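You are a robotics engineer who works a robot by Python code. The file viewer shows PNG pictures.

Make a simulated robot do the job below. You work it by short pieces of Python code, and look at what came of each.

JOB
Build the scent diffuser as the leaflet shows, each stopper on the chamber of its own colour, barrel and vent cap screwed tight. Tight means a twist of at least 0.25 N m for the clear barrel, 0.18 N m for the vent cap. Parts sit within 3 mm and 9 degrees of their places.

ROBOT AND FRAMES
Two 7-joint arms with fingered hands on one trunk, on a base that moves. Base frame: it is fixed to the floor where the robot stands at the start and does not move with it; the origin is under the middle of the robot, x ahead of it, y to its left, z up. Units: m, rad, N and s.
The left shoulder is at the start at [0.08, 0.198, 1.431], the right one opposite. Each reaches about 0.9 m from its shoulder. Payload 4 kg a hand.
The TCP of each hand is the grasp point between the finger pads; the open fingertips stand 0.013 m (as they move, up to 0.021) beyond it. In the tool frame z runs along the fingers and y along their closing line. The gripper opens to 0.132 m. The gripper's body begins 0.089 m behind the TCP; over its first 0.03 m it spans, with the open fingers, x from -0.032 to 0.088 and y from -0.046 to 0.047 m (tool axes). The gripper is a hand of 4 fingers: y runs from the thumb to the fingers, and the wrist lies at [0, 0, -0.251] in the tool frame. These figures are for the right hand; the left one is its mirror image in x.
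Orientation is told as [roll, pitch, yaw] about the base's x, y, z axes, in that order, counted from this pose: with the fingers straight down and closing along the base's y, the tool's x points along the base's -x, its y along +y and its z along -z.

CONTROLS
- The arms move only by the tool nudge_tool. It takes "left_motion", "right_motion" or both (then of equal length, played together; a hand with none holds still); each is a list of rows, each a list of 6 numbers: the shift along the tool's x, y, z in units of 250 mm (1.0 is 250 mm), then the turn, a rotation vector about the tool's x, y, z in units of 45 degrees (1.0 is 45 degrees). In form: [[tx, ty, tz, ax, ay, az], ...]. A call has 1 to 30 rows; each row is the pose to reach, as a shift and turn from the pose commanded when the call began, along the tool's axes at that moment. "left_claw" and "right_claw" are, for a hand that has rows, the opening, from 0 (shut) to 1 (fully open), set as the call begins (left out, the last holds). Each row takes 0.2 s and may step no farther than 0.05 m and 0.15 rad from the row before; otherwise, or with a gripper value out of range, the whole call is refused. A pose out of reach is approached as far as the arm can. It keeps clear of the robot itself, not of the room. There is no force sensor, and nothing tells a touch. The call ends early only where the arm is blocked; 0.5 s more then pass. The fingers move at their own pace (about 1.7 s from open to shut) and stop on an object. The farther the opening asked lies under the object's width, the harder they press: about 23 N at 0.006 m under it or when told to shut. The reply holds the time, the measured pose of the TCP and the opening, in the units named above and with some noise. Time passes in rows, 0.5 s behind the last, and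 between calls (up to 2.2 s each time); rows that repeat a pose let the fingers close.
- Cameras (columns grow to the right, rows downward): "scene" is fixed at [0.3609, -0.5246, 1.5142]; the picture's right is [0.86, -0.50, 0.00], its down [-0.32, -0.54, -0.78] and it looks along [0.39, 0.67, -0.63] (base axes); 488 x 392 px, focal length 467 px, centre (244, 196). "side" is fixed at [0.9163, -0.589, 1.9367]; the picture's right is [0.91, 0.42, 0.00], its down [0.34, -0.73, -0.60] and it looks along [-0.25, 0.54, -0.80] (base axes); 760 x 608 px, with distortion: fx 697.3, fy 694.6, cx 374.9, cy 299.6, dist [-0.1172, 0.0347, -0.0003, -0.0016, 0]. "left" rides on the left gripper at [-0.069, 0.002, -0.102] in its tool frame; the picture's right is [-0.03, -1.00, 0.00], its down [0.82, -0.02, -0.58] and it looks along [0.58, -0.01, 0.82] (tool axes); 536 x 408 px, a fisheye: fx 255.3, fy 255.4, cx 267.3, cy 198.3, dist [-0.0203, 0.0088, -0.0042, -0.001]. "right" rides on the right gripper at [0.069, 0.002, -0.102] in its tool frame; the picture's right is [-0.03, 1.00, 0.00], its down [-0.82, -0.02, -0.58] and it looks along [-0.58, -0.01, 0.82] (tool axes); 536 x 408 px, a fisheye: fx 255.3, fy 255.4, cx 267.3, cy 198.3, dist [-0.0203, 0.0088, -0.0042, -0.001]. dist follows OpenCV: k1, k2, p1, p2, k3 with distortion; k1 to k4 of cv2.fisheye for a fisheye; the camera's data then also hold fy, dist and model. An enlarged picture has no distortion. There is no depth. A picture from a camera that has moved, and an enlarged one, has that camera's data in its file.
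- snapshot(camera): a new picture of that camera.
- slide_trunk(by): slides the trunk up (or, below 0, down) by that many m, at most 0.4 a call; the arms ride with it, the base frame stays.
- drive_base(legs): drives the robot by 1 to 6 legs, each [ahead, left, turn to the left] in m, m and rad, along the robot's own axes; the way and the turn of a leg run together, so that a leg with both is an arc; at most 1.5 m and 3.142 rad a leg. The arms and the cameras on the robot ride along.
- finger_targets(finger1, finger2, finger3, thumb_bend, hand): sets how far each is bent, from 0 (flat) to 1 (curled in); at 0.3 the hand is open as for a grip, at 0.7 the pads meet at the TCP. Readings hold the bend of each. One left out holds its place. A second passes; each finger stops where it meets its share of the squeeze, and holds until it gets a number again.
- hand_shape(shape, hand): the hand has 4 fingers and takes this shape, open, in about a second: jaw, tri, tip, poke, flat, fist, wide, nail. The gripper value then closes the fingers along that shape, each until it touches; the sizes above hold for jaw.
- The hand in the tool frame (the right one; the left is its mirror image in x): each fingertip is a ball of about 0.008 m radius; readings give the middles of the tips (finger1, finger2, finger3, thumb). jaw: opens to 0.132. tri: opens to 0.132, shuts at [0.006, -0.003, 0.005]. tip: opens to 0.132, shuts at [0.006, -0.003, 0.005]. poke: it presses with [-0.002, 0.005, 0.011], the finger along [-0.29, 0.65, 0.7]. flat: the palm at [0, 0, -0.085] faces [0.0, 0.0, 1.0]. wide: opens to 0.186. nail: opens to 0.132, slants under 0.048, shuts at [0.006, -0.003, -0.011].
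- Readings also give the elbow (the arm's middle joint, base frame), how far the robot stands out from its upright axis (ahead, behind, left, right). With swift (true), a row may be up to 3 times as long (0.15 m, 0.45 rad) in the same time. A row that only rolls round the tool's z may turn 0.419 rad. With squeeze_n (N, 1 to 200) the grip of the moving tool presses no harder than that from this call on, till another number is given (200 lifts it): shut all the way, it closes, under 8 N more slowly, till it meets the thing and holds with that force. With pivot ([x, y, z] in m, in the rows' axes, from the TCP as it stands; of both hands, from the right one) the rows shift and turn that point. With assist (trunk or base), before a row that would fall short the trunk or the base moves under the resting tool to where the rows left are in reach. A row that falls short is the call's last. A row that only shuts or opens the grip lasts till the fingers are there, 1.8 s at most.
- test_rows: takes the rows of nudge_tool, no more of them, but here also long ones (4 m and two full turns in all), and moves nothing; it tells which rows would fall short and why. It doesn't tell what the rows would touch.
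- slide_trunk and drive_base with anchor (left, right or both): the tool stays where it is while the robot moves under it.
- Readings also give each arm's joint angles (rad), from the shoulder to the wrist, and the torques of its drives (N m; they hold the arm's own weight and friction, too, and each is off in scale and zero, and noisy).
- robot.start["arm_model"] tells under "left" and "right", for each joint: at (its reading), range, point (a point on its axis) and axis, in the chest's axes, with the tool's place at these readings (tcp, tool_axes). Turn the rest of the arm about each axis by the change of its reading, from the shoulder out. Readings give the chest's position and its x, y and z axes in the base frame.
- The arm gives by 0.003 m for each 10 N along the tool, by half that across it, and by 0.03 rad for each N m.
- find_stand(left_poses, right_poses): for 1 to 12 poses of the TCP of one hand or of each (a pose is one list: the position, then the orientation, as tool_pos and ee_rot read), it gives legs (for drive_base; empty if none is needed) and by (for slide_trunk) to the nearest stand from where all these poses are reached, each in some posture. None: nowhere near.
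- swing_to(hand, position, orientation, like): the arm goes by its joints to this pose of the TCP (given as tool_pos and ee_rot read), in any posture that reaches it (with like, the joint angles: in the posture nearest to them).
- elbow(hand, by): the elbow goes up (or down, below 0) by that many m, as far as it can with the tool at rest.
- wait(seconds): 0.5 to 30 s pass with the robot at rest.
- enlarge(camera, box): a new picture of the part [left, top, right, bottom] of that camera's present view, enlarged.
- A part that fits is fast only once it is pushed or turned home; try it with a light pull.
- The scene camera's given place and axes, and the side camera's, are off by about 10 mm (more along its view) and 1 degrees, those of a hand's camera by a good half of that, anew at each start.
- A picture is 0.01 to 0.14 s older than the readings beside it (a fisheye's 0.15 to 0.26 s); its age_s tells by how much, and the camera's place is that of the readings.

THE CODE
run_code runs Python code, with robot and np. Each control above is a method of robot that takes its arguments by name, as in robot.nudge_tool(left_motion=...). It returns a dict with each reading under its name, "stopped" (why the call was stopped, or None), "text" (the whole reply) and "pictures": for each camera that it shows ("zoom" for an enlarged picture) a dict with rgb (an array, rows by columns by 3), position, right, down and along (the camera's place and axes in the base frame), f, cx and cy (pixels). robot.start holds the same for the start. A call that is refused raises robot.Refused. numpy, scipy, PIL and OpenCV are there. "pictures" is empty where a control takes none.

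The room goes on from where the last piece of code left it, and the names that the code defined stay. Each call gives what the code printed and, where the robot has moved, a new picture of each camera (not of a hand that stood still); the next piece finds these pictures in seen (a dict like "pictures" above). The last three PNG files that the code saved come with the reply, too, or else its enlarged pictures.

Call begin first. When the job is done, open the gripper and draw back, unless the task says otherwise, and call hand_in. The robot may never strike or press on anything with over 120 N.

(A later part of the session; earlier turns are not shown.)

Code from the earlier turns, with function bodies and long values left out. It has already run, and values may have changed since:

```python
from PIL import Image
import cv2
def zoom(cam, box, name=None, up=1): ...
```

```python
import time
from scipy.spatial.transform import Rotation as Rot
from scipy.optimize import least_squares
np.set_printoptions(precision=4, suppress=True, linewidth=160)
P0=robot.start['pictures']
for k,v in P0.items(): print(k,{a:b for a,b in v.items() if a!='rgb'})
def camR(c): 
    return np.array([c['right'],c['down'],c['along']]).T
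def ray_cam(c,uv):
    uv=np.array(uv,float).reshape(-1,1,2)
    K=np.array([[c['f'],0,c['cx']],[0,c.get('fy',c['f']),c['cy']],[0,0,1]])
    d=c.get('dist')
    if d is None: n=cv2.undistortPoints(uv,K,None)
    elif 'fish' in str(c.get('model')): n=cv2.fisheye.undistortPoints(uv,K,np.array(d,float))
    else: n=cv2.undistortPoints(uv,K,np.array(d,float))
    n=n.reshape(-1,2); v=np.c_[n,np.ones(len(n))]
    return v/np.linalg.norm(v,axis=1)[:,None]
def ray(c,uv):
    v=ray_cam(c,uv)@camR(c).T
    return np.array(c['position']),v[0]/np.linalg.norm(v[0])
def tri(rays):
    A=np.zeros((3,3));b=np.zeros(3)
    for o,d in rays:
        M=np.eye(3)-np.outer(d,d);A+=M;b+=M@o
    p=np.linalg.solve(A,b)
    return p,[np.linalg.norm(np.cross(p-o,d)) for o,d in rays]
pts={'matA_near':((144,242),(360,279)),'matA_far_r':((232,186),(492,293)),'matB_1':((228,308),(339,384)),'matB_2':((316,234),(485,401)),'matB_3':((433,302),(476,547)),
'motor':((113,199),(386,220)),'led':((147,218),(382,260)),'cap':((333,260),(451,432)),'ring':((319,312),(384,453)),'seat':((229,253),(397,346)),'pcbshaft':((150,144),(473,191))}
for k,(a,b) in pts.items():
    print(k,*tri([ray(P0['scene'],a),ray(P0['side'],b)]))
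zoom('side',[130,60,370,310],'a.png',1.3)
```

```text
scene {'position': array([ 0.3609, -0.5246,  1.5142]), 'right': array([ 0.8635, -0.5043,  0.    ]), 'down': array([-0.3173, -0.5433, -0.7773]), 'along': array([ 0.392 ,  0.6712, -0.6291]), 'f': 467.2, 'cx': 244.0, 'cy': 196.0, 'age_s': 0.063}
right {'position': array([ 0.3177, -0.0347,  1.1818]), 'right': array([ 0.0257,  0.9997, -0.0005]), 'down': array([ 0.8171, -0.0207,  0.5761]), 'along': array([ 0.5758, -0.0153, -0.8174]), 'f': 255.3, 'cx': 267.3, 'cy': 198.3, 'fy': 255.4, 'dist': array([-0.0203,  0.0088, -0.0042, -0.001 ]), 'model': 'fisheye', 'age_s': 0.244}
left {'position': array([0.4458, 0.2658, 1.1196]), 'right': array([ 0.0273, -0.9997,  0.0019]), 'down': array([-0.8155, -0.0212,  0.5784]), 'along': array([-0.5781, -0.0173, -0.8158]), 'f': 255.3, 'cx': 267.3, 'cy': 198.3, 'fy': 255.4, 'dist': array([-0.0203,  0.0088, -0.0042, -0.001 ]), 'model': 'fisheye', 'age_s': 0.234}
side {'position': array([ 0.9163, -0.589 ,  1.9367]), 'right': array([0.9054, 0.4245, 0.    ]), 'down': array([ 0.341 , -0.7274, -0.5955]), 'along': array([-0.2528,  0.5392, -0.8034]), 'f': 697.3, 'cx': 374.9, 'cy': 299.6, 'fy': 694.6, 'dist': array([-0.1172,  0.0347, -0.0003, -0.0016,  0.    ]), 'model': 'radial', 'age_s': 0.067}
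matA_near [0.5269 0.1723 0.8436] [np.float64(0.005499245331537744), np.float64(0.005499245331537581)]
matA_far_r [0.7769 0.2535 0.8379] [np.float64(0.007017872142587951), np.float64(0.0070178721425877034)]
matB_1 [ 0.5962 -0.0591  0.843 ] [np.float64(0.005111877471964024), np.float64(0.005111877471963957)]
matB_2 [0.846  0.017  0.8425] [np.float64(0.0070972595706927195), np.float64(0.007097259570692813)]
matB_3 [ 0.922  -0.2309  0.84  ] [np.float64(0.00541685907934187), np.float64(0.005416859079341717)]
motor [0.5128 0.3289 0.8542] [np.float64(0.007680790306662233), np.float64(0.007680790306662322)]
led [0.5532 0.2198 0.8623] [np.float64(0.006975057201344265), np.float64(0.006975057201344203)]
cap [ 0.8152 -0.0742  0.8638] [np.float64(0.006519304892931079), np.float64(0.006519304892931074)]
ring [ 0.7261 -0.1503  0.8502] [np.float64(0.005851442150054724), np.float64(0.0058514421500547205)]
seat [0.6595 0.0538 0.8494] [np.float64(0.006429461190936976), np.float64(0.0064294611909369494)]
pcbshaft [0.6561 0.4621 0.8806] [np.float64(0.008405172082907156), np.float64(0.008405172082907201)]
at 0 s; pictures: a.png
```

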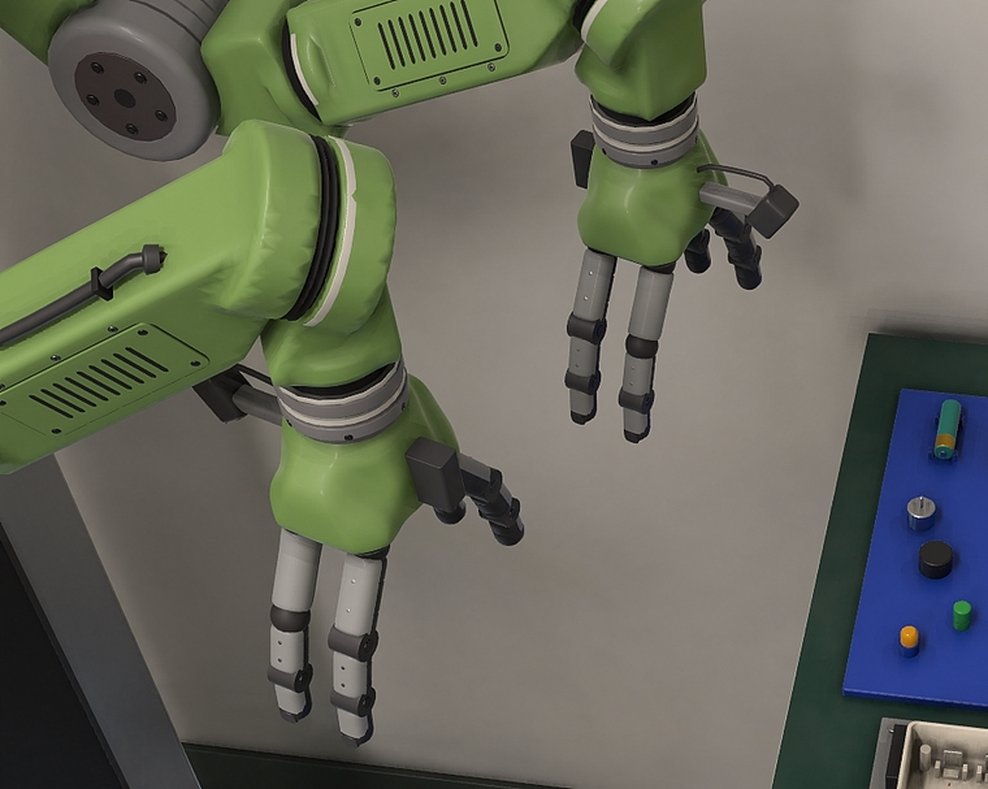

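```python
def onz(c,uv,z):
    o,d=ray(c,uv); return o+d*(z-o[2])/d[2]
th=np.radians(17.5); U=np.array([np.cos(th),np.sin(th),0]); V=np.array([-np.sin(th),np.cos(th),0])
def uv_(p): return np.array([p@U,p@V,p[2]])
for n,c,uv,z in [('tbl corner','side',(370,163),0.835),('tbl left','side',(525,177),0.835),('tbl edge','side',(275,607),0.835),('wallfloor','side',(330,338),0),('wallfloor','side',(175,318),0),('leg','scene',(124,358),0),('leg r','right',(383,73),0),('leg2','right',(207,123),0),
  ('leaflet l','scene',(210,146),0.835),('leaflet r','scene',(334,217),0.835),('leaflet r','side',(524,404),0.835),('base front','side',(263,400),0.25),('wall','left',(192,55),0),('wall','left',(283,285),0),('tblcorner','scene',(222,101),0.835)]:
    print(n,uv_(onz(P0[c],uv,z)))
print(uv_(tri([ray(P0['scene'],(392,90)),ray(P0['side'],(652,340))])[0]), uv_(tri([ray(P0['scene'],(250,38)),ray(P0['side'],(637,157))])[0]))
L=[robot.wait(seconds=0.5) for i in range(12)]
for k in ['left_tool_pos','left_ee_rot','right_tool_pos','right_ee_rot','right_joint angles','right_joint torques','robot x, y, heading','right_grip_width','right_fingertips']:
    a=np.array([l[k] for l in L]); print(k,a.mean(0).ravel(),a.std(0).ravel())
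print(L[-1]['text'])
```

```text
tbl corner [0.525  0.3621 0.835 ]
tbl left [0.8826 0.3651 0.835 ]
tbl edge [ 0.5163 -0.6223  0.835 ]
wallfloor [0.3797 0.4078 0.    ]
wallfloor [-0.1604  0.417   0.    ]
leg [0.5934 0.3447 0.    ]
leg r [0.5664 0.3619 0.    ]
leg2 [ 0.5577 -0.5327  0.    ]
leaflet l [0.9039 0.1643 0.835 ]
leaflet r [ 0.8862 -0.24    0.835 ]
leaflet r [ 0.883  -0.2232  0.835 ]
base front [0.2736 0.0217 0.25  ]
wall [0.555  0.4391 0.    ]
wall [-1.0573  0.4409  0.    ]
tblcorner [1.1075 0.3184 0.835 ]
[ 1.0282 -0.2428  1.0911] [1.044  0.1554 1.0949]
left_tool_pos [0.3754 0.2629 1.0176] [0. 0. 0.]
left_ee_rot [-0.003  0.002  0.   ] [0. 0. 0.]
right_tool_pos [ 0.3873 -0.0366  1.0801] [0. 0. 0.]
right_ee_rot [-0.0021  0.001  -0.001 ] [0.0003 0.     0.    ]
right_joint angles [-0.485  -0.613   1.5381  1.1328  1.852   2.855   0.764 ] [0.     0.     0.0003 0.0006 0.     0.     0.    ]
right_joint torques [ 0.16    5.8208 11.3192  6.2392  0.0475 -0.0167  0.065 ] [0.2343 0.1637 0.1508 0.1589 0.0252 0.0335 0.0318]
robot x, y, heading [-0.0004  0.0018  0.001 ] [0. 0. 0.]
right_grip_width [0.1319] [0.]
right_fingertips [ 0.0182  0.0747  0.0052 -0.0181  0.0741  0.0055 -0.0175 -0.0742  0.0045  0.018  -0.0737  0.0051] [0. 0. 0. 0. 0. 0. 0. 0. 0. 0. 0. 0.]
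clock: 6.1
left_tool_pos: [0.3754, 0.2629, 1.0176]
left_ee_rot: [-0.003, 0.002, 0.0]
left_grip_width: 0.1313
left_shape: jaw
left_bend: [0.3, 0.3, 0.3, 0.3]
left_fingertips: [[-0.0173, 0.0744, 0.0057], [0.0184, 0.0741, 0.0053], [0.0184, -0.0736, 0.005], [-0.0182, -0.0742, 0.005]]
left_joint angles: [0.216, -0.707, 1.253, 1.442, 2.046, 2.639, -2.883]
left_joint torques: [1.53, 5.45, 10.05, 6.7, 0.17, 0.08, 0.1]
left_elbow: [0.0887, 0.1998, 1.1776]
right_tool_pos: [0.3873, -0.0366, 1.0801]
right_ee_rot: [-0.002, 0.001, -0.001]
right_grip_width: 0.1319
right_shape: jaw
right_bend: [0.3, 0.3, 0.3, 0.3]
right_fingertips: [[0.0182, 0.0747, 0.0052], [-0.0181, 0.0741, 0.0055], [-0.0175, -0.0742, 0.0045], [0.018, -0.0737, 0.0051]]
right_joint angles: [-0.485, -0.613, 1.538, 1.133, 1.852, 2.855, 0.764]
right_joint torques: [0.35, 5.72, 11.11, 6.41, 0.07, 0.01, 0.1]
right_elbow: [0.1354, -0.1734, 1.2179]
trunk travel left (down, up): [-0.84, 0.0]
robot x, y, heading: [-0.0004, 0.0018, 0.001]
stands out: [0.471, 0.275, 0.346, 0.319]
chest position: [0.0016, 0.0, 1.4309]
chest axes: [[1.0, 0.0, -0.0012], [0.0, 1.0, -0.0004], [0.0012, 0.0004, 1.0]]
at 6 s; pictures: scene, side
```

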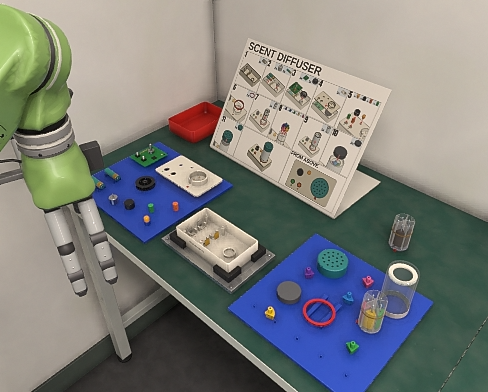

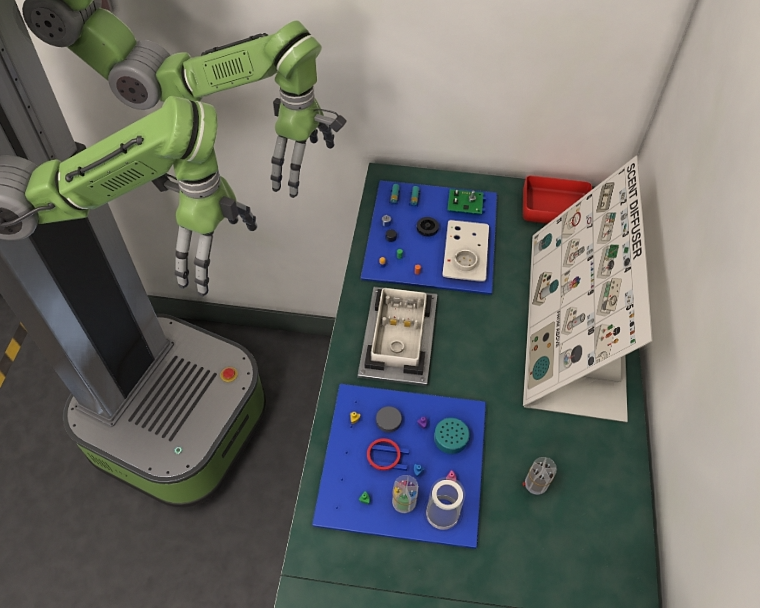

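```python
r=robot.drive_base(legs=[[0.235,-0.035,0.0],[0,0,float(th)]])
print(r['text'])
```

```text
clock: 9.3
left_tool_pos: [0.5139, 0.3285, 1.0166]
left_ee_rot: [-0.001, 0.001, 0.308]
left_grip_width: 0.1313
left_shape: jaw
left_bend: [0.3, 0.3, 0.3, 0.3]
left_fingertips: [[-0.0173, 0.0744, 0.0057], [0.0184, 0.0741, 0.0053], [0.0184, -0.0736, 0.005], [-0.0182, -0.0742, 0.005]]
left_joint angles: [0.216, -0.707, 1.253, 1.442, 2.046, 2.639, -2.883]
left_joint torques: [1.19, 5.23, 10.4, 6.59, 0.11, 0.07, 0.07]
left_elbow: [0.2581, 0.183, 1.1785]
right_tool_pos: [0.6143, 0.0477, 1.0792]
right_ee_rot: [0.001, 0.004, 0.308]
right_grip_width: 0.1319
right_shape: jaw
right_bend: [0.3, 0.3, 0.3, 0.3]
right_fingertips: [[0.0182, 0.0747, 0.0052], [-0.0181, 0.0741, 0.0055], [-0.0175, -0.0742, 0.0045], [0.018, -0.0737, 0.0051]]
right_joint angles: [-0.483, -0.611, 1.536, 1.133, 1.852, 2.854, 0.764]
right_joint torques: [-0.36, 5.39, 11.03, 6.36, 0.1, -0.01, 0.06]
right_elbow: [0.4112, -0.1555, 1.2206]
trunk travel left (down, up): [-0.84, 0.0]
robot x, y, heading: [0.2366, -0.0337, 0.311]
stands out: [0.472, 0.275, 0.345, 0.319]
chest position: [0.2372, -0.0336, 1.4306]
chest axes: [[0.9526, 0.3043, -0.0018], [-0.3043, 0.9526, 0.0001], [0.0017, 0.0005, 1.0]]
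at 9 s; pictures: scene, right, left, side
```

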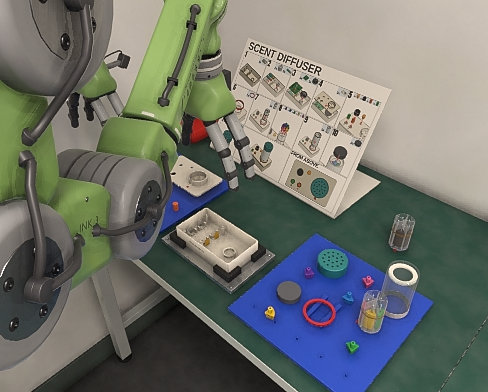

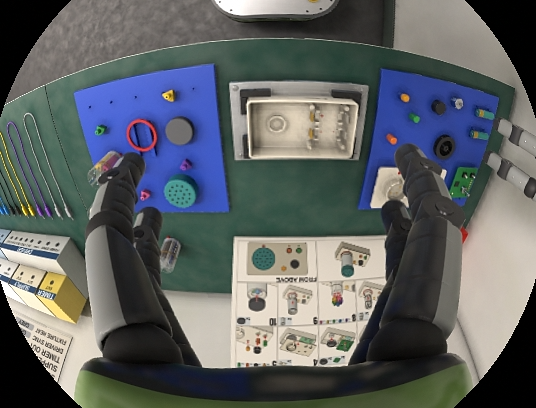

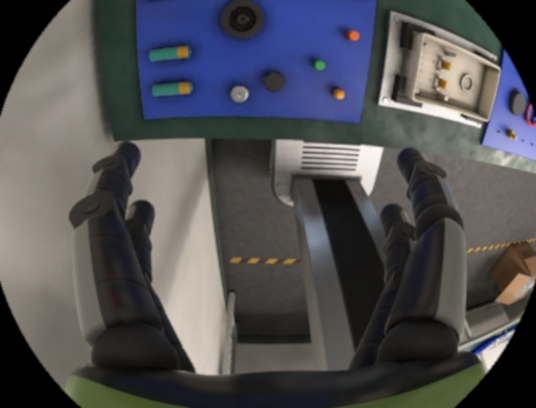

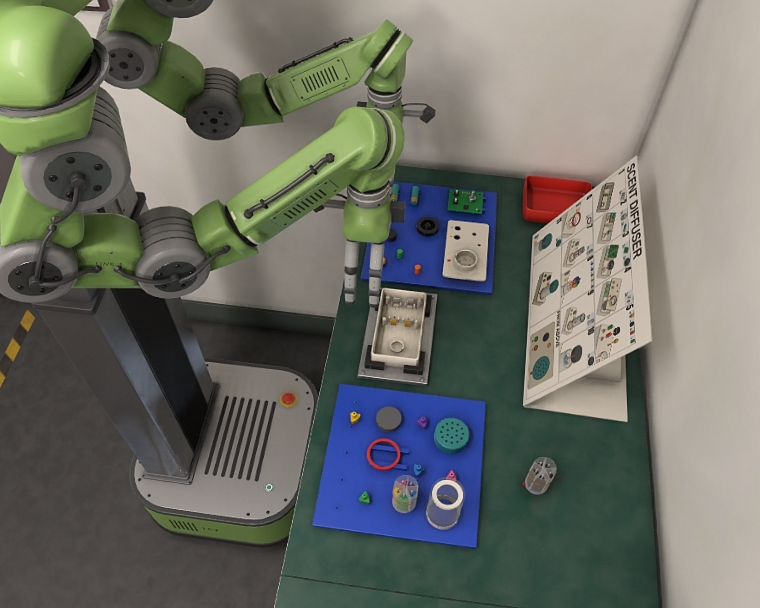

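```python
R0=np.array([[-1.,0,0],[0,1,0],[0,0,-1]])
TW=Rot.from_euler('z',th).as_matrix()      # work frame (u,v,z) -> base
def rpy2R(r): return Rot.from_euler('xyz',r).as_matrix()@R0
def Rz(deg): return Rot.from_euler('z',deg,degrees=True).as_matrix()
def Rx(deg): return Rot.from_euler('x',deg,degrees=True).as_matrix()
def Ry(deg): return Rot.from_euler('y',deg,degrees=True).as_matrix()
def ori(yaw=0,pitch=0,roll=0):   # work frame; tilt first, then yaw
    return Rz(yaw)@Ry(pitch)@Rx(roll)@R0
last=r
def meas(h,r=None):
    r=r or last
    return TW.T@np.array(r[h+'_tool_pos']), TW.T@rpy2R(r[h+'_ee_rot'])
def rv(R): return Rot.from_matrix(R).as_rotvec()
C={}
for h in ('left','right'):
    p,R=meas(h); C[h]=[p, TW.T@rpy2R([0,0,0.309])]
def mkrows(h,way,step=0.04,rstep=0.13,hold=0):
    p0,Rs=C[h]; rows=[]; pp,Rp=p0,Rs
    for (p,R) in way:
        p=np.array(p,float); R=Rp if R is None else R
        w=rv(Rp.T@R)
        n=max(1,int(np.ceil(max(np.linalg.norm(p-pp)/step,np.linalg.norm(w)/rstep)-1e-9)))
        for i in range(1,n+1):
            rows.append((pp+(p-pp)*i/n, Rp@Rot.from_rotvec(w*i/n).as_matrix()))
        pp,Rp=p,R
    rows+= [rows[-1]]*hold
    return rows
def rel(h,rows):
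    p0,Rs=C[h]
    return [[float(x) for x in np.r_[Rs.T@(p-p0)/0.25, rv(Rs.T@R)/(np.pi/4)]] for p,R in rows]
class Stop(Exception): pass
LOG=[]
def status(h):
    p,R=meas(h); 
    return f"{h} pos {np.round(p*1000,1)} dpos {np.round((p-C[h][0])*1000,1)} drot(deg) {np.round(np.degrees(rv(R@C[h][1].T)),2)} w {last[h+'_grip_width']*1000:.1f}"
def go(h,way,step=0.04,rstep=0.13,hold=0,claw=None,sq=None,quiet=False,strict=True):
    global last
    rows=mkrows(h,way,step,rstep,hold)
    while rows:
        k=min(30,len(rows))
        while k>1 and max(np.linalg.norm(rv(C[h][1].T@R)) for p,R in rows[:k])>2.6: k-=1
        ch,rows=rows[:k],rows[k:]
        kw={h+'_motion':rel(h,ch)}
        if claw is not None: kw[h+'_claw']=float(claw)
        if sq is not None: kw['squeeze_n']=sq
        last=robot.nudge_tool(**kw); claw=None
        if last['stopped']:
            print('STOPPED',last['stopped']); print(last['text'][:600])
            C[h]=list(meas(h))
            if strict: raise Stop(last['stopped'])
            return last
        C[h]=[ch[-1][0].copy(),ch[-1][1].copy()]
        LOG.append((h,C[h][0],C[h][1],*meas(h),last[h+'_joint angles'],last[h+'_joint torques']))
    if not quiet: print(status(h))
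    return last
def test(h,way):
    rows=mkrows(h,way,0.08,0.3)
    r=robot.test_rows(**{h+'_motion':rel(h,rows)})
    return r['text']
print(status('left'),status('right'))
go('right',[([0.62,-0.17,1.0],ori(0))])
print(last['text'])
z=zoom('right',[240,60,400,182],'a.png',1.5)
print({a:b for a,b in z.items() if a!='rgb'})
print({a:b for a,b in last['pictures']['right'].items() if a!='rgb'})
```

```text
left pos [ 588.9  158.8 1016.6] dpos [0. 0. 0.] drot(deg) [-0.06  0.06 -0.06] w 131.3 right pos [ 600.2 -139.2 1079.2] dpos [0. 0. 0.] drot(deg) [ 0.06  0.23 -0.06] w 131.9
right pos [ 618.  -170.5 1000.8] dpos [-2.  -0.5  0.8] drot(deg) [0.06 0.11 0.15] w 131.9
clock: 11.0
left_tool_pos: [0.5121, 0.3288, 1.0178]
left_ee_rot: [-0.001, 0.001, 0.308]
left_grip_width: 0.1313
left_shape: jaw
left_bend: [0.3, 0.3, 0.3, 0.3]
left_fingertips: [[-0.0173, 0.0744, 0.0057], [0.0184, 0.0741, 0.0053], [0.0184, -0.0736, 0.005], [-0.0182, -0.0742, 0.005]]
left_joint angles: [0.216, -0.707, 1.251, 1.443, 2.047, 2.637, -2.883]
left_joint torques: [1.91, 4.8, 10.18, 7.18, 0.2, -0.01, 0.06]
left_elbow: [0.2581, 0.183, 1.1785]
right_tool_pos: [0.6407, 0.0232, 1.0008]
right_ee_rot: [0.001, 0.002, 0.308]
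right_grip_width: 0.1319
right_shape: jaw
right_bend: [0.3, 0.3, 0.3, 0.3]
right_fingertips: [[0.0182, 0.0747, 0.0052], [-0.0181, 0.0741, 0.0055], [-0.0175, -0.0742, 0.0045], [0.018, -0.0737, 0.0051]]
right_joint angles: [-0.379, -0.531, 1.222, 1.232, 2.162, 2.494, 0.969]
right_joint torques: [-0.14, 5.23, 10.89, 7.19, 0.03, 0.0, 0.06]
right_elbow: [0.4082, -0.1663, 1.1798]
right joints allow a turn about the tool's z of: [2.269, -4.189]
trunk travel left (down, up): [-0.84, 0.0]
robot x, y, heading: [0.2366, -0.0337, 0.311]
stands out: [0.471, 0.275, 0.346, 0.301]
chest position: [0.2364, -0.0333, 1.431]
chest axes: [[0.9526, 0.3041, -0.0013], [-0.3041, 0.9526, -0.0003], [0.0011, 0.0007, 1.0]]
{'position': array([0.574 , 0.0046, 1.1012]), 'right': array([-0.2817,  0.9595, -0.0016]), 'down': array([0.784 , 0.2312, 0.5762]), 'along': array([ 0.5532,  0.1611, -0.8174]), 'f': 691.1, 'cx': 82.9, 'cy': 525.9, 'age_s': 0.233}
Traceback (most recent call last):
  File "code11", line 66, in <module>
    print({a:b for a,b in last['pictures']['right'].items() if a!='rgb'})
                          ~~~~~~~~~~~~~~~~^^^^^^^^^
KeyError: 'right'
at 11 s; pictures: scene, right, side, a.png
```

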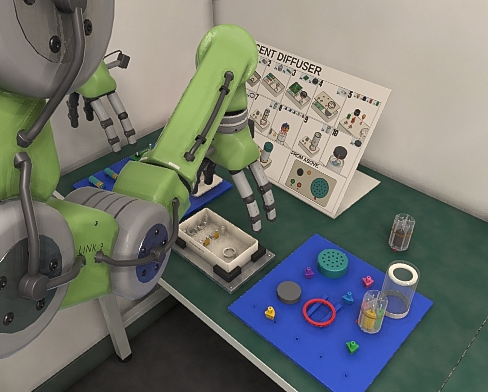

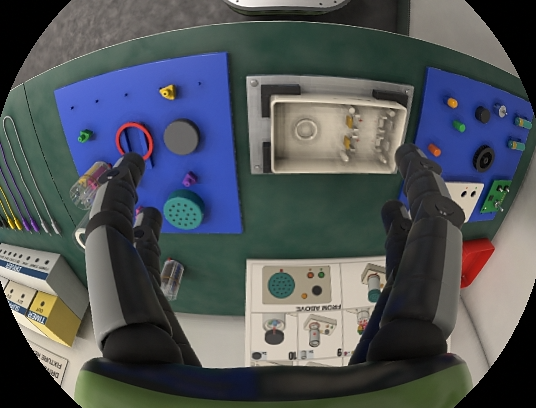

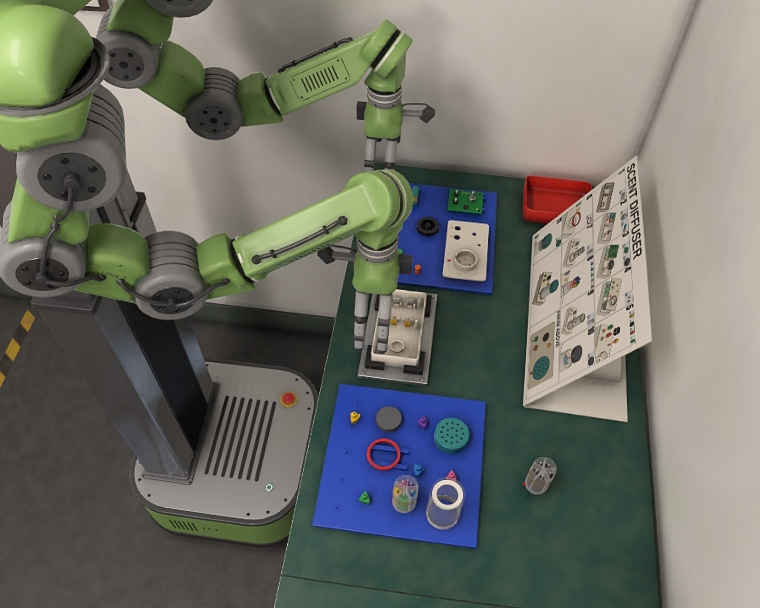

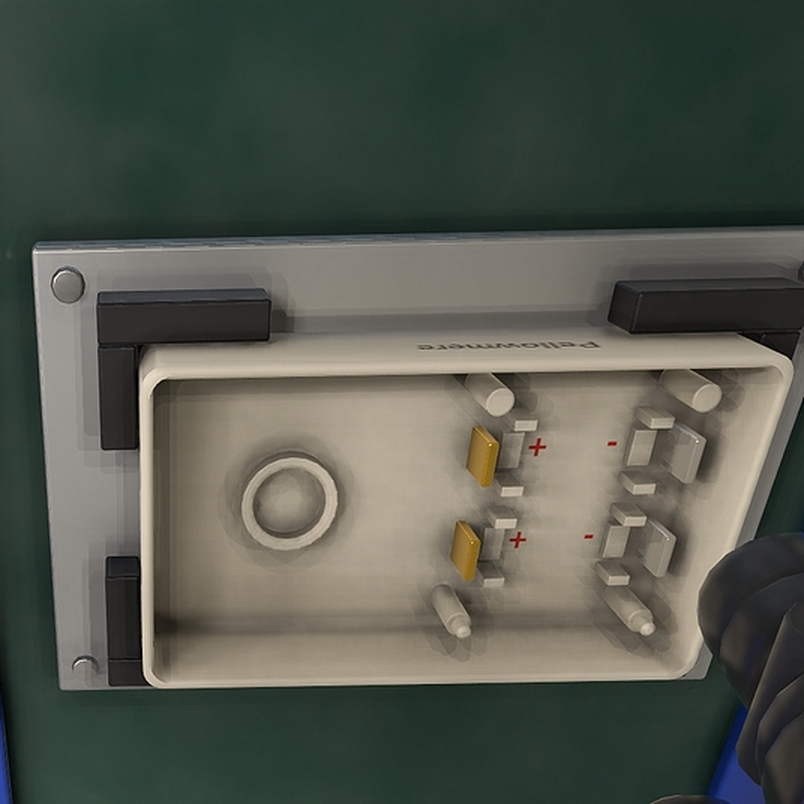

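```python
# camera models in the work frame
def nomcam(c): return TW.T@np.array(c['position']), TW.T@camR(c)
def orth(R):
    u,s,vt=np.linalg.svd(R); return u@vt
FIX={k:[nomcam(P0[k])[0],orth(nomcam(P0[k])[1])] for k in ('scene','side')}
MNT={}
for h in ('left','right'):
    p,R=meas(h,robot.start); cp,cR=nomcam(P0[h]); MNT[h]=[R.T@(cp-p),orth(R.T@cR)]
print(MNT)
def campose(cam,tool=None):
    if cam in FIX: return FIX[cam]
    p,R=tool or C[cam]
    return p+R@MNT[cam][0], R@MNT[cam][1]
def projbase(cam,X):
    p,R=campose(cam); c=P0[cam]; x=(np.atleast_2d(X)-p)@R
    K=np.array([[c['f'],0,c['cx']],[0,c.get('fy',c['f']),c['cy']],[0,0,1]])
    if cam in MNT: uv=cv2.fisheye.projectPoints(x.reshape(-1,1,3),np.zeros(3),np.zeros(3),K,np.array(c['dist']))[0]
    else: uv=cv2.projectPoints(x,np.zeros(3),np.zeros(3),K,np.array(c.get('dist',np.zeros(5))))[0]
    return uv.reshape(-1,2)
class Shot: pass
def shot(cam,X,half,maxzoom=6):
    """enlarged picture round the work-frame point X, about +-half m"""
    X=np.array(X,float); p,R=campose(cam); H,W=P0[cam]['rgb'].shape[:2]
    if ((X-p)@R)[2]<0.3*np.linalg.norm(X-p): return None
    c=projbase(cam,X)[0]
    if not(5<c[0]<W-5 and 5<c[1]<H-5): return None
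    hp=P0[cam]['f']*half/np.linalg.norm(X-p); hp=max(hp,H/maxzoom/2)
    hw=hp*W/H
    b=[max(0,round(c[0]-hw)),max(0,round(c[1]-hp)),min(W,round(c[0]+hw)),min(H,round(c[1]+hp))]
    r=robot.enlarge(camera=cam,box=[int(x) for x in b]); z=r['pictures']['zoom']
    s=Shot(); s.cam=cam; s.rgb=z['rgb']; s.f=z['f']; s.cx=z['cx']; s.cy=z['cy']; s.raw={a:b for a,b in z.items() if a!='rgb'}
    s.cmd=None if cam in FIX else [C[cam][0].copy(),C[cam][1].copy()]
    s.tool=s.cmd; s.meas=None if cam in FIX else meas(cam); s.q=None if cam in FIX else last[cam+'_joint angles']
    return s
def proj(s,X):
    p,R=campose(s.cam,s.tool); x=(np.atleast_2d(X)-p)@R
    return np.c_[s.f*x[:,0]/x[:,2]+s.cx, s.f*x[:,1]/x[:,2]+s.cy]
def sray(s,uv):
    p,R=campose(s.cam,s.tool); d=R@np.array([(uv[0]-s.cx)/s.f,(uv[1]-s.cy)/s.f,1]); return p,d/np.linalg.norm(d)
def sonz(s,uv,z):
    o,d=sray(s,uv); return o+d*(z-o[2])/d[2]
def rect(s,X,half,res=1e-4,halfv=None):
    """top view on the level plane through X: picture's up is +u, its left is +v"""
    n=int(round(half/res)); m=int(round((halfv or half)/res))
    du,dv=np.meshgrid(-np.arange(-n,n+1)*res,-np.arange(-m,m+1)*res,indexing='ij')
    P=np.c_[X[0]+du.ravel(),X[1]+dv.ravel(),np.full(du.size,X[2])]
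    uv=proj(s,P).astype(np.float32)
    return cv2.remap(s.rgb,uv[:,0].reshape(du.shape),uv[:,1].reshape(du.shape),cv2.INTER_CUBIC),du,dv
def save(name,ims,h=None,cols=None):
    if not isinstance(ims,list): ims=[ims]
    ims=[i.rgb if isinstance(i,Shot) else i for i in ims if i is not None]
    h=h or max(i.shape[0] for i in ims)
    ims=[cv2.resize(i,(int(round(i.shape[1]*h/i.shape[0])),h),interpolation=cv2.INTER_CUBIC if i.shape[0]<h else cv2.INTER_AREA) if i.shape[0]!=h else i for i in ims]
    cols=cols or len(ims); rows=[np.hstack(ims[i:i+cols]) for i in range(0,len(ims),cols)]
    w=max(r.shape[1] for r in rows)
    Image.fromarray(np.vstack([np.pad(r,((0,0),(0,w-r.shape[1]),(0,0))) for r in rows])).save(name)
print(test('right',[([0.55,-0.50,1.08],ori(0))]))
go('right',[([0.60,-0.2,1.06],ori(0)),([0.70,-0.36,1.06],ori(0))])
go('left',[([0.62,0.14,1.05],ori(90)),([0.62,0.14,1.05],ori(180))])
print(last['text'])
```

```text
{'left': [array([-0.0702,  0.0027, -0.1023]), array([[-0.0273,  0.8155,  0.5781],
       [-0.9996, -0.0229, -0.0149],
       [ 0.0011, -0.5783,  0.8158]])], 'right': [array([ 0.0698,  0.0016, -0.102 ]), array([[-0.0247, -0.8166, -0.5767],
       [ 0.9997, -0.021 , -0.013 ],
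       [-0.0015, -0.5768,  0.8169]])]}
right hand would fall short: row 3, 4, 5 (row 3: the arm would meet the robot's body; short by 0.041 m and 0.0 rad; no clear posture reaches the last pose from here; it does with the base 0.071 m ahead and 0.071 to the left; it does with the tool turned by [-0.244, -0.087, 0.0] rad about the base axes; with assist the robot looks for a place from which the rows are in reach)
right fingertips at the last pose, as now bent (base frame): [[0.634, -0.247, 1.076], [0.668, -0.236, 1.076], [0.713, -0.377, 1.076], [0.679, -0.388, 1.076]]
right pos [ 699.2 -359.4 1061.3] dpos [-0.8  0.6  1.3] drot(deg) [0.11 0.4  0.32] w 131.9
left pos [ 616.2  140.9 1052.1] dpos [-3.8  0.9  2.1] drot(deg) [-0.23  0.11  0.3 ] w 131.3
clock: 19.7
left_tool_pos: [0.5453, 0.3197, 1.0521]
left_ee_rot: [0.004, -0.002, -2.831]
left_grip_width: 0.1313
left_shape: jaw
left_bend: [0.3, 0.3, 0.3, 0.3]
left_fingertips: [[-0.0173, 0.0744, 0.0057], [0.0184, 0.0741, 0.0053], [0.0184, -0.0736, 0.005], [-0.0182, -0.0742, 0.005]]
left_joint angles: [0.141, -0.679, 1.44, 1.253, 1.991, 2.705, 0.278]
left_joint torques: [1.86, 5.55, 10.58, 7.03, 0.22, 0.02, 0.04]
left_elbow: [0.2839, 0.1942, 1.2068]
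right_tool_pos: [0.7734, -0.1315, 1.0599]
right_ee_rot: [0.001, 0.002, 0.309]
right_grip_width: 0.1319
right_shape: jaw
right_bend: [0.3, 0.3, 0.3, 0.3]
right_fingertips: [[0.0182, 0.0747, 0.0052], [-0.0181, 0.0741, 0.0055], [-0.0175, -0.0742, 0.0045], [0.018, -0.0737, 0.0051]]
right_joint angles: [0.145, -0.328, 1.433, 0.859, 2.098, 2.576, 0.38]
right_joint torques: [0.3, 8.45, 11.62, 6.35, 0.02, 0.01, 0.13]
right_elbow: [0.4799, -0.1792, 1.2303]
left joints allow a turn about the tool's z of: [0.175, -2.793]
trunk travel left (down, up): [-0.84, 0.0]
robot x, y, heading: [0.2366, -0.0337, 0.311]
stands out: [0.543, 0.275, 0.326, 0.34]
chest position: [0.2351, -0.0353, 1.4329]
chest axes: [[0.9526, 0.3041, -0.0016], [-0.3041, 0.9526, 0.0], [0.0016, 0.0005, 1.0]]
at 20 s; pictures: scene, right, left, side
```

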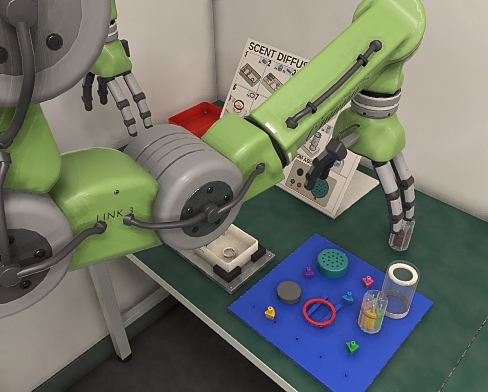

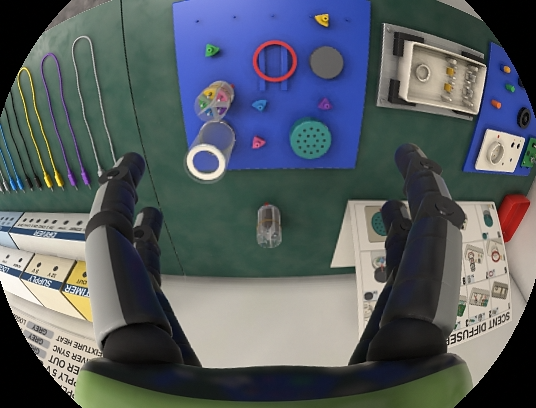

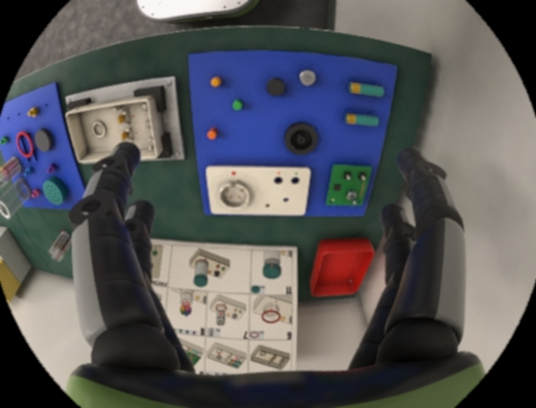

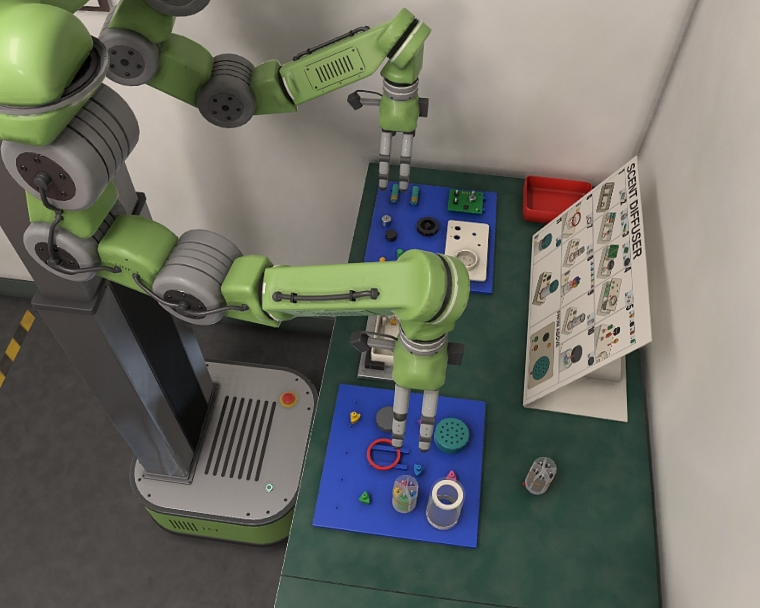

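```python
CL={'hous':([0.645,-0.07,0.85],0.06),'cover':([0.765,0.085,0.85],0.065),'cap':([0.755,-0.316,0.865],0.04),'matB':([0.66,-0.36,0.86],0.11),'pcb':([0.75,0.23,0.855],0.04)}
VIEWS=[]
def grab(cam,keys=None):
    d={}
    for k in (keys or CL):
        X,hf=CL[k]; s=shot(cam,X,hf)
        if s is not None: d[k]=s
    VIEWS.append((cam,d)); return d
t=time.time()
grab('right',['hous','cap','matB'])
for p,o in [([0.66,-0.34,1.0],ori(0)),([0.70,-0.30,0.99],ori(-45)),([0.70,-0.30,1.0],ori(45)),([0.72,-0.26,1.0],ori(90)),([0.68,-0.20,1.02],ori(-90)),([0.62,-0.22,1.0],ori(0,15)),([0.66,-0.22,1.0],ori(0,-15)),([0.64,-0.22,1.0],ori(10,0,15)),([0.64,-0.12,0.97],ori(0)),([0.66,-0.10,1.0],ori(60)),([0.60,-0.14,1.08],ori(0))]:
    go('right',[(p,o)],hold=2); d=grab('right',['hous','cap','matB','cover'])
grab('side'); grab('scene')
print(time.time()-t)
save('a.png',[rect(VIEWS[-2][1]['hous'],CL['hous'][0],0.06,2.5e-4)[0],rect(VIEWS[-1][1]['hous'],CL['hous'][0],0.06,2.5e-4)[0],rect(VIEWS[-3][1]['hous'],CL['hous'][0],0.06,2.5e-4)[0],
 rect(VIEWS[-2][1]['cover'],CL['cover'][0],0.06,2.5e-4)[0],rect(VIEWS[-2][1]['cap'],CL['cap'][0],0.06,2.5e-4)[0],rect(VIEWS[-3][1]['cap'],CL['cap'][0],0.06,2.5e-4)[0]],cols=3)
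```

```text
right pos [ 659.7 -338.6 1004.1] dpos [-0.3  1.4  4.1] drot(deg) [0.06 0.11 0.2 ] w 131.9
right pos [ 698.1 -299.7  990.9] dpos [-1.9  0.3  0.9] drot(deg) [-0.2  -0.04 -0.17] w 131.9
right pos [ 698.1 -300.5 1000.5] dpos [-1.9 -0.5  0.5] drot(deg) [-0.    0.08  0.01] w 131.9
right pos [ 718.5 -258.4 1003.6] dpos [-1.5  1.6  3.6] drot(deg) [0.06 0.06 0.04] w 131.9
right pos [ 678.  -199.7 1020.6] dpos [-2.   0.3  0.6] drot(deg) [-0.29  0.34 -0.32] w 131.9
right pos [ 618.7 -219.2 1001.2] dpos [-1.3  0.8  1.2] drot(deg) [0.17 0.3  0.04] w 131.9
right pos [ 659.5 -220.4 1002.1] dpos [-0.5 -0.4  2.1] drot(deg) [-0.44  0.22 -0.2 ] w 131.9
right pos [ 637.9 -219.8 1001.6] dpos [-2.1  0.2  1.6] drot(deg) [-0.12  0.1  -0.17] w 131.9
right pos [ 639.1 -118.5  972.8] dpos [-0.9  1.5  2.8] drot(deg) [0.23 0.06 0.03] w 131.9
right pos [ 658.6  -98.8 1001.7] dpos [-1.4  1.2  1.7] drot(deg) [ 0.16  0.17 -0.15] w 131.9
right pos [ 599.1 -138.7 1080.5] dpos [-0.9  1.3  0.5] drot(deg) [-0.4  -0.    0.03] w 131.9
75.54347133636475
at 46 s; pictures: scene, right, side, a.png
```

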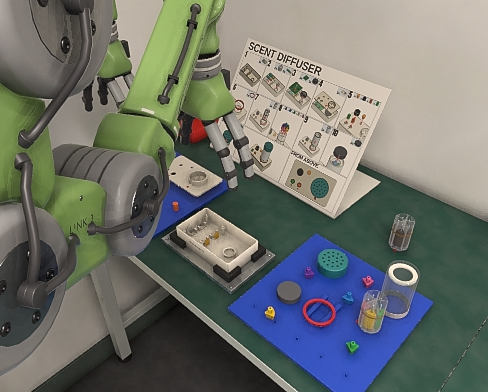

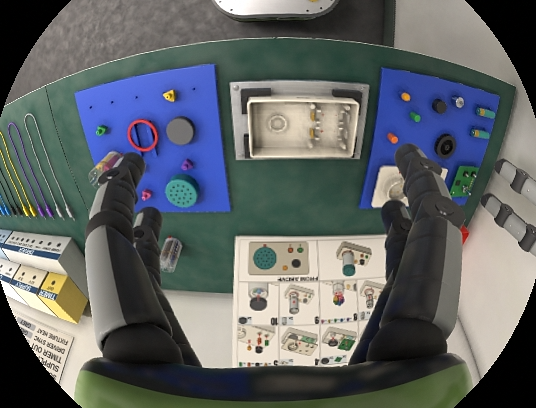

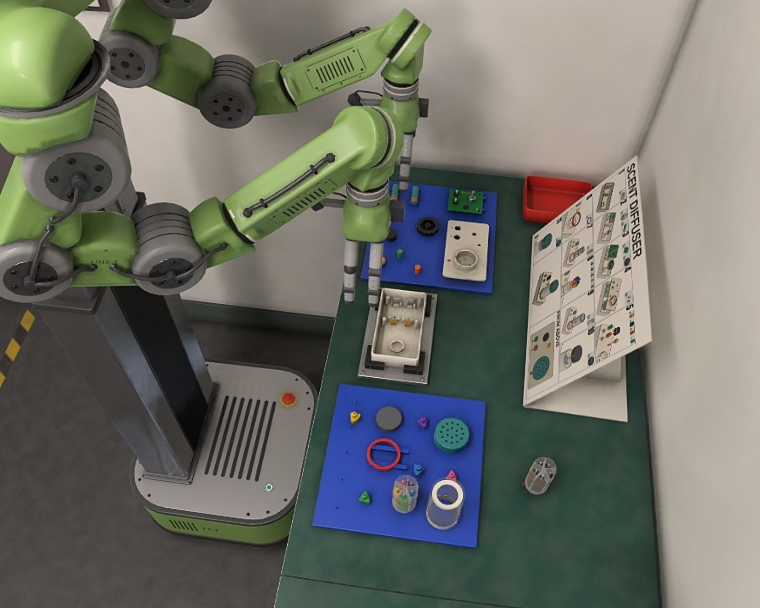

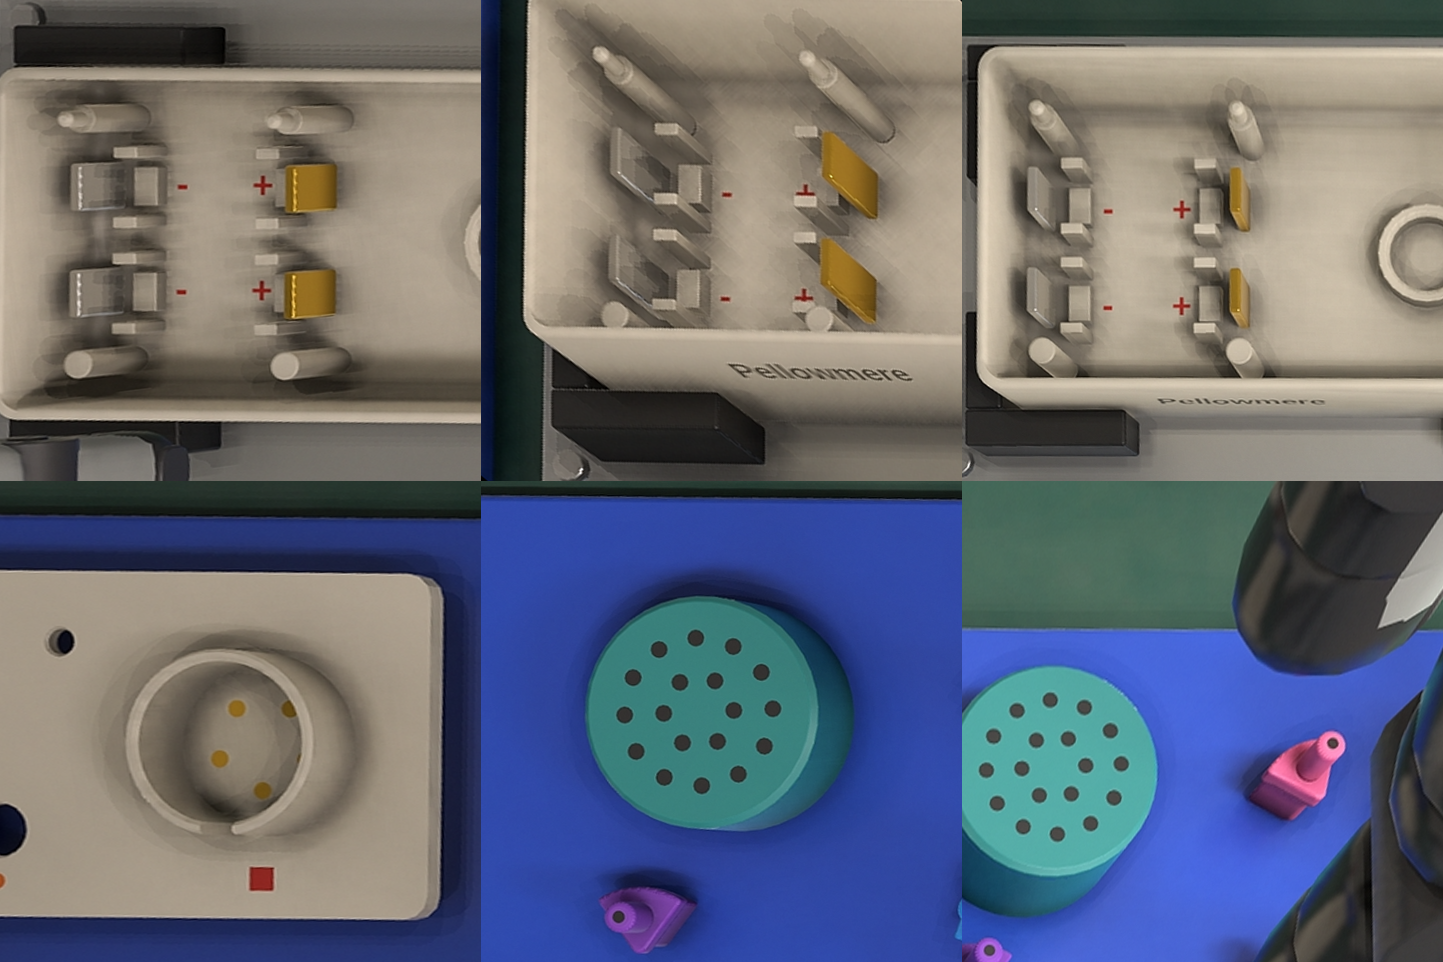

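```python
from scipy import ndimage as ndi
def blobs(mask,amin,amax):
    lab,n=ndi.label(mask); out=[]
    for i,sl in enumerate(ndi.find_objects(lab)):
        m=lab[sl]==i+1; a=m.sum()
        if amin<=a<=amax:
            yy,xx=np.nonzero(m); out.append(dict(y=yy.mean()+sl[0].start,x=xx.mean()+sl[1].start,a=a,h=m.shape[0],w=m.shape[1],lab=i+1,sl=sl))
    return lab,out
def ringcol(im,b,k=1.5):
    r=max(b['h'],b['w'])/2*k+1; a=np.linspace(0,2*np.pi,24,endpoint=False)
    y=np.clip(np.round(b['y']+r*np.sin(a)).astype(int),0,im.shape[0]-1); x=np.clip(np.round(b['x']+r*np.cos(a)).astype(int),0,im.shape[1]-1)
    return im[y,x].astype(float)
def hsv(c): 
    return cv2.cvtColor(np.uint8(np.reshape(c,(-1,1,3))),cv2.COLOR_RGB2HSV).reshape(-1,3).astype(float)*[2,1/255,1/255]
def detect(d):
    F={}; res=2e-4
    def px(s,X,du,dv,b):
        P=np.array([X[0]+du[0,0]-b['y']*res,X[1]+dv[0,0]-b['x']*res,X[2]]); return (s,proj(s,P)[0])
    for k,s in d.items():
        X=np.array(CL[k][0]); im,du,dv=rect(s,X,0.16 if k=='matB' else 0.11,res)
        im=cv2.GaussianBlur(im,(0,0),0.7); f=im.astype(float); H=cv2.cvtColor(im,cv2.COLOR_RGB2HSV).astype(float)*[2,1/255,1/255]
        def beige(b,kk=1.6):
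            c=hsv(ringcol(im,b,kk)); return np.mean((c[:,1]<0.33)&(c[:,2]>0.3))>0.9
        if k=='hous':
            lab,B=blobs(((H[...,0]<18)|(H[...,0]>340))&(H[...,1]>0.42)&(H[...,2]>0.25),25,500); B=[b for b in B if beige(b,1.4)]
            if len(B)==4:
                B.sort(key=lambda b:b['x']); m=sorted(B[:2],key=lambda b:b['y']); p=sorted(B[2:],key=lambda b:b['y'])
                F['m_far'],F['m_near']=[px(s,X,du,dv,b) for b in m]
                for n,b in zip(('p_far','p_near'),p):
                    if 0.87<b['h']/b['w']<1.15 and s.cam!='scene': F[n]=px(s,X,du,dv,b)
        if k=='cover':
            for n,mask,a0,a1 in [('redsq',((H[...,0]<12)|(H[...,0]>340))&(H[...,1]>0.5)&(H[...,2]>0.25),500,1300),('odot',(H[...,0]>8)&(H[...,0]<30)&(H[...,1]>0.5)&(H[...,2]>0.4),120,450),('gdot',(H[...,0]>95)&(H[...,0]<150)&(H[...,1]>0.36)&(H[...,2]>0.3),120,450)]:
                lab,B=blobs(mask,a0,a1); B=[b for b in B if beige(b,1.6) and 0.8<b['h']/b['w']<1.25]
                if len(B)==1: F[n]=px(s,X,du,dv,B[0])
        if k in('cap','matB'):
            lab,B=blobs((H[...,1]<0.36)&(H[...,2]<0.42),60,600); B=[b for b in B if 0.75<b['h']/b['w']<1.33]
            T=[]
            for b in B:
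                c=hsv(ringcol(im,b,1.5)); hm=np.median(c[:,0])
                if np.mean((c[:,1]>0.35)&(abs(c[:,0]-hm)<14)&(c[:,2]>0.3))<0.9: continue
                if 160<hm<185: T.append(b)
                elif k=='matB':
                    n='yellow' if 35<hm<65 else 'green' if 100<hm<145 else 'blue' if 192<hm<218 else 'purple' if 265<hm<305 else 'pink' if 320<hm<355 else None
                    if n: F['st_'+n]=px(s,X,du,dv,b)
            if len(T)==18 and k=='cap':
                c=np.mean([[b['y'],b['x']] for b in T],0); rr=np.array([np.hypot(b['y']-c[0],b['x']-c[1]) for b in T])
                for b,r_ in zip(T,rr):
                    if r_>rr.mean():
                        j=int(round(np.degrees(np.arctan2(b['y']-c[0],b['x']-c[1]))/30))%12
                        if j%2==0: F['cap%d'%j]=px(s,X,du,dv,b)
    return F
OBS=[detect(d) for cam,d in VIEWS]
for (cam,d),F in zip(VIEWS,OBS): print(cam,list(d),sorted(F))
print([np.degrees(np.arccos(min(1,s.raw['along']@d['hous'].raw['along']))).round(1) for cam,d in VIEWS[:4] for s in d.values()])
```

```text
right ['hous', 'cap', 'matB'] ['cap0', 'cap10', 'cap2', 'cap4', 'cap6', 'cap8']
right ['hous', 'cap', 'matB', 'cover'] ['cap0', 'cap10', 'cap2', 'cap4', 'cap6', 'cap8', 'gdot', 'odot', 'redsq']
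right ['cap', 'matB'] ['cap0', 'cap10', 'cap2', 'cap4', 'cap6', 'cap8']
right ['hous', 'cap', 'matB', 'cover'] ['cap0', 'cap10', 'cap2', 'cap4', 'cap6', 'cap8', 'st_green']
right ['hous', 'cap', 'matB', 'cover'] ['cap0', 'cap10', 'cap2', 'cap4', 'cap6', 'cap8', 'gdot', 'odot', 'redsq']
right ['cap', 'matB'] ['cap0', 'cap10', 'cap2', 'cap4', 'cap6', 'cap8', 'st_purple']
right ['hous', 'cap', 'matB', 'cover'] ['cap0', 'cap10', 'cap2', 'cap4', 'cap6', 'cap8', 'gdot', 'odot']
right ['hous', 'cap', 'matB', 'cover'] ['cap0', 'cap10', 'cap2', 'cap4', 'cap6', 'cap8', 'gdot', 'm_far', 'm_near', 'odot', 'redsq']
right ['hous', 'cap', 'matB', 'cover'] ['m_far', 'm_near', 'p_far', 'p_near']
right ['hous', 'cap', 'matB', 'cover'] ['gdot', 'm_far', 'm_near', 'odot', 'p_far', 'p_near']
right ['hous', 'cap', 'cover'] ['cap0', 'cap10', 'cap2', 'cap4', 'cap6', 'cap8', 'gdot', 'm_far', 'm_near', 'odot', 'p_far', 'p_near', 'redsq']
right ['hous', 'cap', 'matB', 'cover'] ['cap0', 'cap10', 'cap2', 'cap4', 'cap6', 'cap8', 'm_far', 'm_near', 'p_far', 'p_near']
side ['hous', 'cover', 'cap', 'matB', 'pcb'] ['cap0', 'cap10', 'cap2', 'cap4', 'cap6', 'cap8', 'gdot', 'm_far', 'm_near', 'odot', 'p_far', 'p_near', 'redsq', 'st_blue', 'st_green', 'st_pink', 'st_purple']
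scene ['hous', 'cover', 'cap', 'matB', 'pcb'] ['cap0', 'cap10', 'cap2', 'cap4', 'cap6', 'cap8', 'm_far', 'm_near', 'redsq']
Traceback (most recent call last):
  File "code14", line 55, in <module>
    print([np.degrees(np.arccos(min(1,s.raw['along']@d['hous'].raw['along']))).round(1) for cam,d in VIEWS[:4] for s in d.values()])
                                                     ~^^^^^^^^
KeyError: 'hous'
at 46 s; pictures: none, as the robot has not moved
```

```python
for cam,d in VIEWS[:3]:
    for k,s in d.items(): print(k,s.rgb.shape,s.f,s.cx,s.cy,s.raw['along'],s.raw['right'])
```

```text
hous (536, 536, 3) 305.5 -119.3 654.9 [ 0.5527  0.16   -0.8179] [-0.28    0.96   -0.0014]
cap (536, 536, 3) 1403.0 53.2 599.0 [ 0.5527  0.16   -0.8179] [-0.28    0.96   -0.0014]
matB (536, 536, 3) 387.6 270.2 516.1 [ 0.5527  0.16   -0.8179] [-0.28    0.96   -0.0014]
hous (536, 536, 3) 274.0 -51.8 587.5 [ 0.5534  0.1607 -0.8173] [-0.2804  0.9599 -0.0011]
cap (536, 536, 3) 1430.2 131.6 281.2 [ 0.5534  0.1607 -0.8173] [-0.2804  0.9599 -0.0011]
matB (536, 536, 3) 302.9 321.5 437.7 [ 0.5534  0.1607 -0.8173] [-0.2804  0.9599 -0.0011]
cover (536, 536, 3) 594.2 -581.3 294.8 [ 0.5534  0.1607 -0.8173] [-0.2804  0.9599 -0.0011]
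cap (536, 536, 3) 1239.2 116.6 441.3 [ 0.5068 -0.2843 -0.8138] [ 0.4842  0.8749 -0.0041]
matB (536, 536, 3) 280.3 437.5 411.0 [ 0.5068 -0.2843 -0.8138] [ 0.4842  0.8749 -0.0041]
at 46 s; pictures: none, as the robot has not moved
```

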